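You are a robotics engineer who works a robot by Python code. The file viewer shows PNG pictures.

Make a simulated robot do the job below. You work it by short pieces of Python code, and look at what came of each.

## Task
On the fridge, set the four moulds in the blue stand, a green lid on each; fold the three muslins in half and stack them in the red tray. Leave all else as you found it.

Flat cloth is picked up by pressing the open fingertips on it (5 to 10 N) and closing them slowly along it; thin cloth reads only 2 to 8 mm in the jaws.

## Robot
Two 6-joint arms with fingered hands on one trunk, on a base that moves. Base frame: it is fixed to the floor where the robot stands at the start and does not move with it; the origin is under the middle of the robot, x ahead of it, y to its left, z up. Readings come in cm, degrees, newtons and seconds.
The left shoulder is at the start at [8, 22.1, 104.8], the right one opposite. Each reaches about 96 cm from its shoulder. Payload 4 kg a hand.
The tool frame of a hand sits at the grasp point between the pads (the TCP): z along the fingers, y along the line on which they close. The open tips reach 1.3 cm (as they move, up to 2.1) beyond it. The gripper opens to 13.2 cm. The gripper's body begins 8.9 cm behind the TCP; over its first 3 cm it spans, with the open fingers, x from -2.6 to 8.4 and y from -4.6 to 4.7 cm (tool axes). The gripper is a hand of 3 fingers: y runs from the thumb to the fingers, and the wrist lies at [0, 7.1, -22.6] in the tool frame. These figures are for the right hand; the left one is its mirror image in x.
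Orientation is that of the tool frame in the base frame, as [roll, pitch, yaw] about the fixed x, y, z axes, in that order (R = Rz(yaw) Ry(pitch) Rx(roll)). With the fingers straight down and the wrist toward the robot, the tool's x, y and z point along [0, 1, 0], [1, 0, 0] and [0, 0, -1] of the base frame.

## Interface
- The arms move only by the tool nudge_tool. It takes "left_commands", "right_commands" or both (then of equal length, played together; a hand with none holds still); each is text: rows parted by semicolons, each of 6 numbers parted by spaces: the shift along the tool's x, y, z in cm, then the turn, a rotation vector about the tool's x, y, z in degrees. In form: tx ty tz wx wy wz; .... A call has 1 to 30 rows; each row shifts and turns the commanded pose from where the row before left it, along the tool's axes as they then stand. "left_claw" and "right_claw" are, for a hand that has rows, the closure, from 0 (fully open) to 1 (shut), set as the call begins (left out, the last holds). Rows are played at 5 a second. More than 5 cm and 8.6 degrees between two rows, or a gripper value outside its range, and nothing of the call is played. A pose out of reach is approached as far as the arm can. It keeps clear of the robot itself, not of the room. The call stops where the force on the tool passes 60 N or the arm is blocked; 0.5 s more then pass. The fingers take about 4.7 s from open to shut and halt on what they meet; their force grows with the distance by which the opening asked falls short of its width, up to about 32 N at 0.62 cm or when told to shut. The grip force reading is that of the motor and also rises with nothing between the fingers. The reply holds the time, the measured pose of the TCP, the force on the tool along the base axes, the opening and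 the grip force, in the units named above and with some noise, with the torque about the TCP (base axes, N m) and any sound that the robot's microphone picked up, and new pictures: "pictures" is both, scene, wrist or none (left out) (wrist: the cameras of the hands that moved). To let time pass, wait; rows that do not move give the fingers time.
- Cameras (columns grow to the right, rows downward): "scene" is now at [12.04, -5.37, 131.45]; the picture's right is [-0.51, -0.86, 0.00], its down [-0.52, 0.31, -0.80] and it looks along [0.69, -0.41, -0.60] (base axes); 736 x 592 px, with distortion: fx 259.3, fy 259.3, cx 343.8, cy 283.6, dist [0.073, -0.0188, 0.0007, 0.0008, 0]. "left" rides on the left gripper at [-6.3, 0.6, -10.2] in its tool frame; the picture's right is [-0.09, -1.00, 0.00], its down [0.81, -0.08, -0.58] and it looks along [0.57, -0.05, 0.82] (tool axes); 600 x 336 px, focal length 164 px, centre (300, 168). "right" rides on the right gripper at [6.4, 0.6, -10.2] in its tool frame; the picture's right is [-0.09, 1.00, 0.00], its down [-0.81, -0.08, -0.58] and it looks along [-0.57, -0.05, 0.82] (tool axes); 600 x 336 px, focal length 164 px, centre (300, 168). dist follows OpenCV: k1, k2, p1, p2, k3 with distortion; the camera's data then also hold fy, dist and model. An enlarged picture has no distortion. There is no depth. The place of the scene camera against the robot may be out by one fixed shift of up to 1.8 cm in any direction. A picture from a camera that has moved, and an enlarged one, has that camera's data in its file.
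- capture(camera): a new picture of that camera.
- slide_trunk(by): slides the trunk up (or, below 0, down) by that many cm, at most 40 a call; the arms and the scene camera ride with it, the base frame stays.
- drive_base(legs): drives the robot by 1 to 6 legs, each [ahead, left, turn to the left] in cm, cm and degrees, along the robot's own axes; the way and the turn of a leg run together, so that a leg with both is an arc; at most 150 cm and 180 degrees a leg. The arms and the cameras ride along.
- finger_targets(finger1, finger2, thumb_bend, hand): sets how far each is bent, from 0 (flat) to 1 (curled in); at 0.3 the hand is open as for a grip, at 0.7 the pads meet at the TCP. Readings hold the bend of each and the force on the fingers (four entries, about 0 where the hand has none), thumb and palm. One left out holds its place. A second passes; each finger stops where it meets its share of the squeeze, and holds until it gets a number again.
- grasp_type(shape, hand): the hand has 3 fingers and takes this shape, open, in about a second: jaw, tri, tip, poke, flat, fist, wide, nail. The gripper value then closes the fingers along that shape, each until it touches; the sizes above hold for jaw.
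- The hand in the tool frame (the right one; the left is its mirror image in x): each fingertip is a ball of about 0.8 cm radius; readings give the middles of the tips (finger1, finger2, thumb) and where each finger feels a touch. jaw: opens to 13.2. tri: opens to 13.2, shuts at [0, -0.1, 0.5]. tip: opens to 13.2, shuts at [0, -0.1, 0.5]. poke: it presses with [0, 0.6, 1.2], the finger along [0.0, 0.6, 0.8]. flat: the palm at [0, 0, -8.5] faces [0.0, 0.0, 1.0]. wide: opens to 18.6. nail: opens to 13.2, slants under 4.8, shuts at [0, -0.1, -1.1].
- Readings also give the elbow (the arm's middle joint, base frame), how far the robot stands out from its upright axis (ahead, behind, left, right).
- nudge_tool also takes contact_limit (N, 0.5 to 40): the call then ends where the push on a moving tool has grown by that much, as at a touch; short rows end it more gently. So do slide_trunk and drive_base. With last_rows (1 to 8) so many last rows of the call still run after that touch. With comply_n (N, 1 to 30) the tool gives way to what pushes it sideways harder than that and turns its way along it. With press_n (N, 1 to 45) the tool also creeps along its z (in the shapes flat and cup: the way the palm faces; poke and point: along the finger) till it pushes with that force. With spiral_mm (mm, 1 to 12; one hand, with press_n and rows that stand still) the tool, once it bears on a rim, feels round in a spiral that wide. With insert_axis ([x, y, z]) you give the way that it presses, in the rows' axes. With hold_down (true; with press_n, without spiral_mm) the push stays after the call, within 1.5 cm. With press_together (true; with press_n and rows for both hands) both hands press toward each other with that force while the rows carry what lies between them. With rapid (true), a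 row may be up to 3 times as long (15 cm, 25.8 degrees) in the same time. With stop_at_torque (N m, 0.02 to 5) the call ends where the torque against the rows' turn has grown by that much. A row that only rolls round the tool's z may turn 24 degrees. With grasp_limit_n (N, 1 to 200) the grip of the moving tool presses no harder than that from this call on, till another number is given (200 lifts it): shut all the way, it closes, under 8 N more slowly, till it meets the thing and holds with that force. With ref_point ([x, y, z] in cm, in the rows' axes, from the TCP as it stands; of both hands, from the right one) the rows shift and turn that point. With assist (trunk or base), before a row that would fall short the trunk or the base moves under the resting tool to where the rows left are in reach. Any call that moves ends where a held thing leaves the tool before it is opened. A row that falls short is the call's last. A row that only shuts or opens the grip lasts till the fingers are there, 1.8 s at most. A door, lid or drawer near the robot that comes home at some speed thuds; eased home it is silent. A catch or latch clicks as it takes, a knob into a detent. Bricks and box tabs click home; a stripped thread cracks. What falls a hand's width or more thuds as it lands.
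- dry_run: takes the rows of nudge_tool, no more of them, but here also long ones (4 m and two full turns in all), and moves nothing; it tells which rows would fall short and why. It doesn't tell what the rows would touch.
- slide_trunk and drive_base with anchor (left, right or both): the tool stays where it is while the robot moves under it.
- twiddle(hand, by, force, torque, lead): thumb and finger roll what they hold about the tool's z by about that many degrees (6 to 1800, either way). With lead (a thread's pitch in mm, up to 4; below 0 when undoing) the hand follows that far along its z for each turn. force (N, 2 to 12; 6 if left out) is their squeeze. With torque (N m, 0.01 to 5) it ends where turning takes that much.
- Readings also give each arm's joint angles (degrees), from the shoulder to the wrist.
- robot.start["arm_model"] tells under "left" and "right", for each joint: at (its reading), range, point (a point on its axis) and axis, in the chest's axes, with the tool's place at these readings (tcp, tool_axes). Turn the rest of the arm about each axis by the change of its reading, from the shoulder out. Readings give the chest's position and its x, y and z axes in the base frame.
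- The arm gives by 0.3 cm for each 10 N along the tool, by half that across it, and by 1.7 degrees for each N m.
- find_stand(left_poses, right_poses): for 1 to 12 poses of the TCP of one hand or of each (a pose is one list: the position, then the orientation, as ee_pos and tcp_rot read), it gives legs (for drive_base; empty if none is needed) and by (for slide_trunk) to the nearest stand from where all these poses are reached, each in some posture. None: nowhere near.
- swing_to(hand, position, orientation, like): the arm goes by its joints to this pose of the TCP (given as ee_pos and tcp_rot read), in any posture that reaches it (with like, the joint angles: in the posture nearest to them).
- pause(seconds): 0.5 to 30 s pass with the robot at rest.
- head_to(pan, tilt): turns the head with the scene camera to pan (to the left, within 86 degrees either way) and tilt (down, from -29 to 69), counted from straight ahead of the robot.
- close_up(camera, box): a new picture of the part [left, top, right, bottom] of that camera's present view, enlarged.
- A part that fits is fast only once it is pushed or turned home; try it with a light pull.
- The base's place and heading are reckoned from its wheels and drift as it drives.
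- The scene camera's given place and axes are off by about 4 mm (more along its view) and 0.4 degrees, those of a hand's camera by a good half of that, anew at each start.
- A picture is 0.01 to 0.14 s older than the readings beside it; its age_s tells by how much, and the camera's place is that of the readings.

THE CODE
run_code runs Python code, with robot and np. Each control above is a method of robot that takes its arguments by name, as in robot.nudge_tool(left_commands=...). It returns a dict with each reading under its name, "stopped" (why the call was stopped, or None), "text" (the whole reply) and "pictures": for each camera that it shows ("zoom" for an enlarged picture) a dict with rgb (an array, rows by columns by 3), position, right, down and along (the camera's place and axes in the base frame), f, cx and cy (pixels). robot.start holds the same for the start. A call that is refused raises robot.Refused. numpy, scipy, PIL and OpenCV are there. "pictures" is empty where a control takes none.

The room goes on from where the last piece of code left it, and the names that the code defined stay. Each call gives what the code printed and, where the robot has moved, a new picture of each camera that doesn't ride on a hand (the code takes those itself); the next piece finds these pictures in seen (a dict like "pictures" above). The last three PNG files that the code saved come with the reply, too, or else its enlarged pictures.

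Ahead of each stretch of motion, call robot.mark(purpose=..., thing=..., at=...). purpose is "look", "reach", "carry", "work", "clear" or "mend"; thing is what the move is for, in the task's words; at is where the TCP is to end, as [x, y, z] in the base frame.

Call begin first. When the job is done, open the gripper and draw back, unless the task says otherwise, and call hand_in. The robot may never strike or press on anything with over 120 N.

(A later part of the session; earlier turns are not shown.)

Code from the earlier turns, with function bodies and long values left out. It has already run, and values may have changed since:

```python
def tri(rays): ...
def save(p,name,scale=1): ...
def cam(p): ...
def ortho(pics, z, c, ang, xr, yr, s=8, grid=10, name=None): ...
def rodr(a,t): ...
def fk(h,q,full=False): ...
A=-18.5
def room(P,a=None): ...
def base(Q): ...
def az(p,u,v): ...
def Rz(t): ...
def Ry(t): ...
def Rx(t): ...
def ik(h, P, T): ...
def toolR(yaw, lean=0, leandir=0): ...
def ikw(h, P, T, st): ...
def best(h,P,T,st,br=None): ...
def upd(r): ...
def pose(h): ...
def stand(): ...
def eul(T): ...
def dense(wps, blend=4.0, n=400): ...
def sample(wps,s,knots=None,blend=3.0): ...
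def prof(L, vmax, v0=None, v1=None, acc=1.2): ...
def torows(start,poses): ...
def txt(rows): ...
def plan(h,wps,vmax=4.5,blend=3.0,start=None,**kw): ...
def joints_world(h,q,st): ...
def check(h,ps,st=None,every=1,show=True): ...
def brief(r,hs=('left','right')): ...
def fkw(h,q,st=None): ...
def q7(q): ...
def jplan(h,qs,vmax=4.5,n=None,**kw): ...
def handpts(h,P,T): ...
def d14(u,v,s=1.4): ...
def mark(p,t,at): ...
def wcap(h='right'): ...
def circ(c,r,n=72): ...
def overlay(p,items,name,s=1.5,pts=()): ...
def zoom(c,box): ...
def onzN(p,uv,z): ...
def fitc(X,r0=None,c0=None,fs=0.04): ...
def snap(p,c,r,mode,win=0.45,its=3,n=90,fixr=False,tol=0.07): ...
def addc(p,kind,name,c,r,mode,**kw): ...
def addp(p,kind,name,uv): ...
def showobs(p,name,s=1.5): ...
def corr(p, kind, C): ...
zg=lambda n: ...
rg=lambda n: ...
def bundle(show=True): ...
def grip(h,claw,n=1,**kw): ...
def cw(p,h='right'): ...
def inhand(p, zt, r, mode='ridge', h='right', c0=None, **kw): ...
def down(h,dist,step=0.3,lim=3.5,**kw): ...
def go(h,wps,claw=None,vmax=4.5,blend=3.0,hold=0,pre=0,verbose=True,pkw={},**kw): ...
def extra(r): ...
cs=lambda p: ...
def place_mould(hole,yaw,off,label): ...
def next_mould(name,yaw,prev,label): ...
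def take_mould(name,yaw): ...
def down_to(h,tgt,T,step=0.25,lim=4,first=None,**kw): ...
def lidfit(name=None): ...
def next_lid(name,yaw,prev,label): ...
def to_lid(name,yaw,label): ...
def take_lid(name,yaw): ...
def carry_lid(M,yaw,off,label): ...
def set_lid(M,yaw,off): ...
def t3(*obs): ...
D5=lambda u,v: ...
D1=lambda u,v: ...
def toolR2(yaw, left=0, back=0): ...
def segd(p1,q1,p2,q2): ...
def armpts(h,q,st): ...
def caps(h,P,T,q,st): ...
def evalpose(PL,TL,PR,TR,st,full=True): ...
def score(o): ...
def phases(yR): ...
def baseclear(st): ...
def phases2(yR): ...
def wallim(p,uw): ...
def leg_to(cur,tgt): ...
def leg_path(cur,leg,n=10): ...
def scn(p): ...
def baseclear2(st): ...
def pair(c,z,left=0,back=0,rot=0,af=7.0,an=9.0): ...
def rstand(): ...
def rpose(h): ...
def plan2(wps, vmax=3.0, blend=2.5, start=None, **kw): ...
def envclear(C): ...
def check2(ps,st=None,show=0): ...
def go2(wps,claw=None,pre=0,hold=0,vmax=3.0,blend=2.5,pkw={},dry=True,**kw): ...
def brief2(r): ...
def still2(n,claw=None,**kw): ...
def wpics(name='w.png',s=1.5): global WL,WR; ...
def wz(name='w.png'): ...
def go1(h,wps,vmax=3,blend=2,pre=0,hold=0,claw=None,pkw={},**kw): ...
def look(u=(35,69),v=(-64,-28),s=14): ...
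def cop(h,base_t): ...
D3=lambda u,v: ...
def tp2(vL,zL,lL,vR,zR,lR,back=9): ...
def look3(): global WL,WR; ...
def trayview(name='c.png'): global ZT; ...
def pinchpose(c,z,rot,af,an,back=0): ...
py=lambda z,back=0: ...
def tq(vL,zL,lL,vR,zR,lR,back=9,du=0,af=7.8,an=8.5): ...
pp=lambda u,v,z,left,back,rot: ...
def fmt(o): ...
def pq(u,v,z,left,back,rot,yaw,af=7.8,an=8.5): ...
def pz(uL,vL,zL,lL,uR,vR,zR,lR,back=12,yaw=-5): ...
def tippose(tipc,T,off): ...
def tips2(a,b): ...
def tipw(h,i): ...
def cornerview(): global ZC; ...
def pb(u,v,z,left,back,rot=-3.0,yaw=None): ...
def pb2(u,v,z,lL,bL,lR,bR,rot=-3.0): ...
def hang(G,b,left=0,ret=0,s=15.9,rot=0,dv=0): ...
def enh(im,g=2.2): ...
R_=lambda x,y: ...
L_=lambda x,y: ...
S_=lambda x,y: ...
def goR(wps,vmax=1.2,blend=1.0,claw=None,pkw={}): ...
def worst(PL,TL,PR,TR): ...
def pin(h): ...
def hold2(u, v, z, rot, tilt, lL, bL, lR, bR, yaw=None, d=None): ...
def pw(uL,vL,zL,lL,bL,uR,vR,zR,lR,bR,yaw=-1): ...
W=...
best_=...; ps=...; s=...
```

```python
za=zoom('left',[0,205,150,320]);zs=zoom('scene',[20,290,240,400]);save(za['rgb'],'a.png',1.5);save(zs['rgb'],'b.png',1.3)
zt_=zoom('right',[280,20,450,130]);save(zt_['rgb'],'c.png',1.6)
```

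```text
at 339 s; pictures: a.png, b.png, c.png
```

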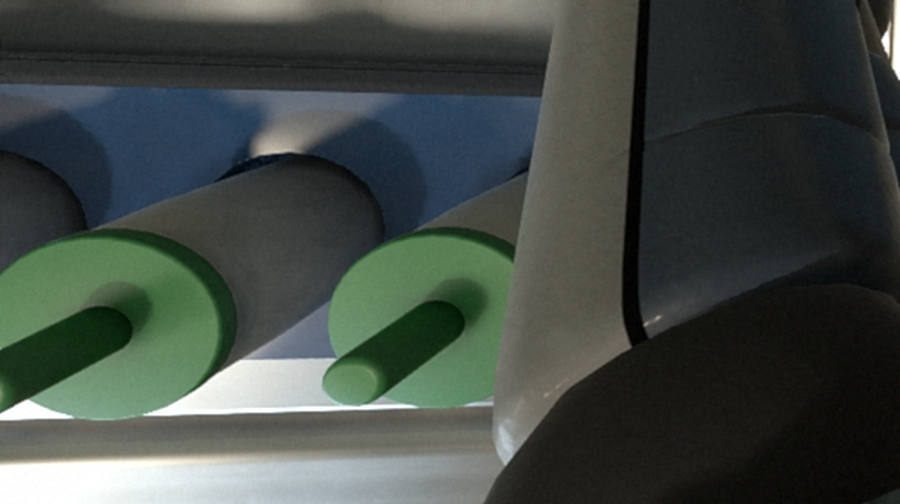

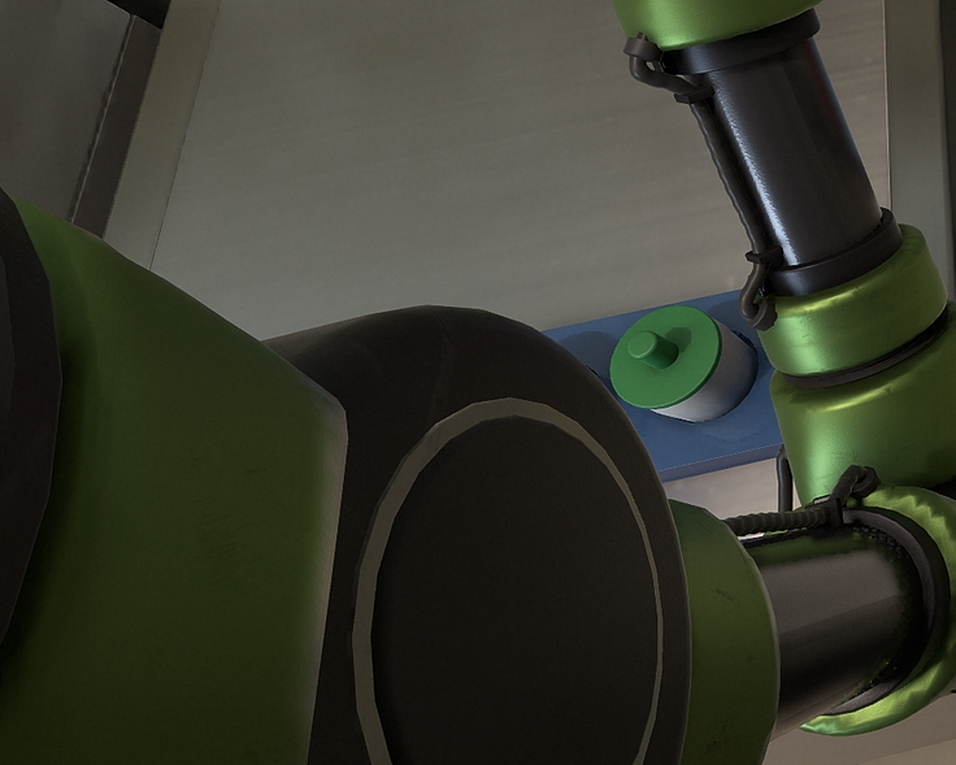

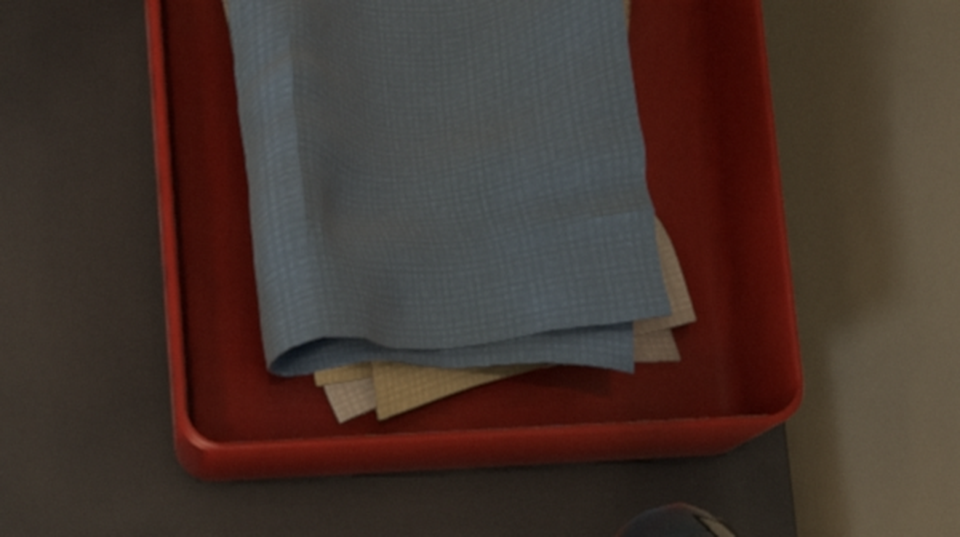

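Request:
hand_in()

```text
Handed in.
```

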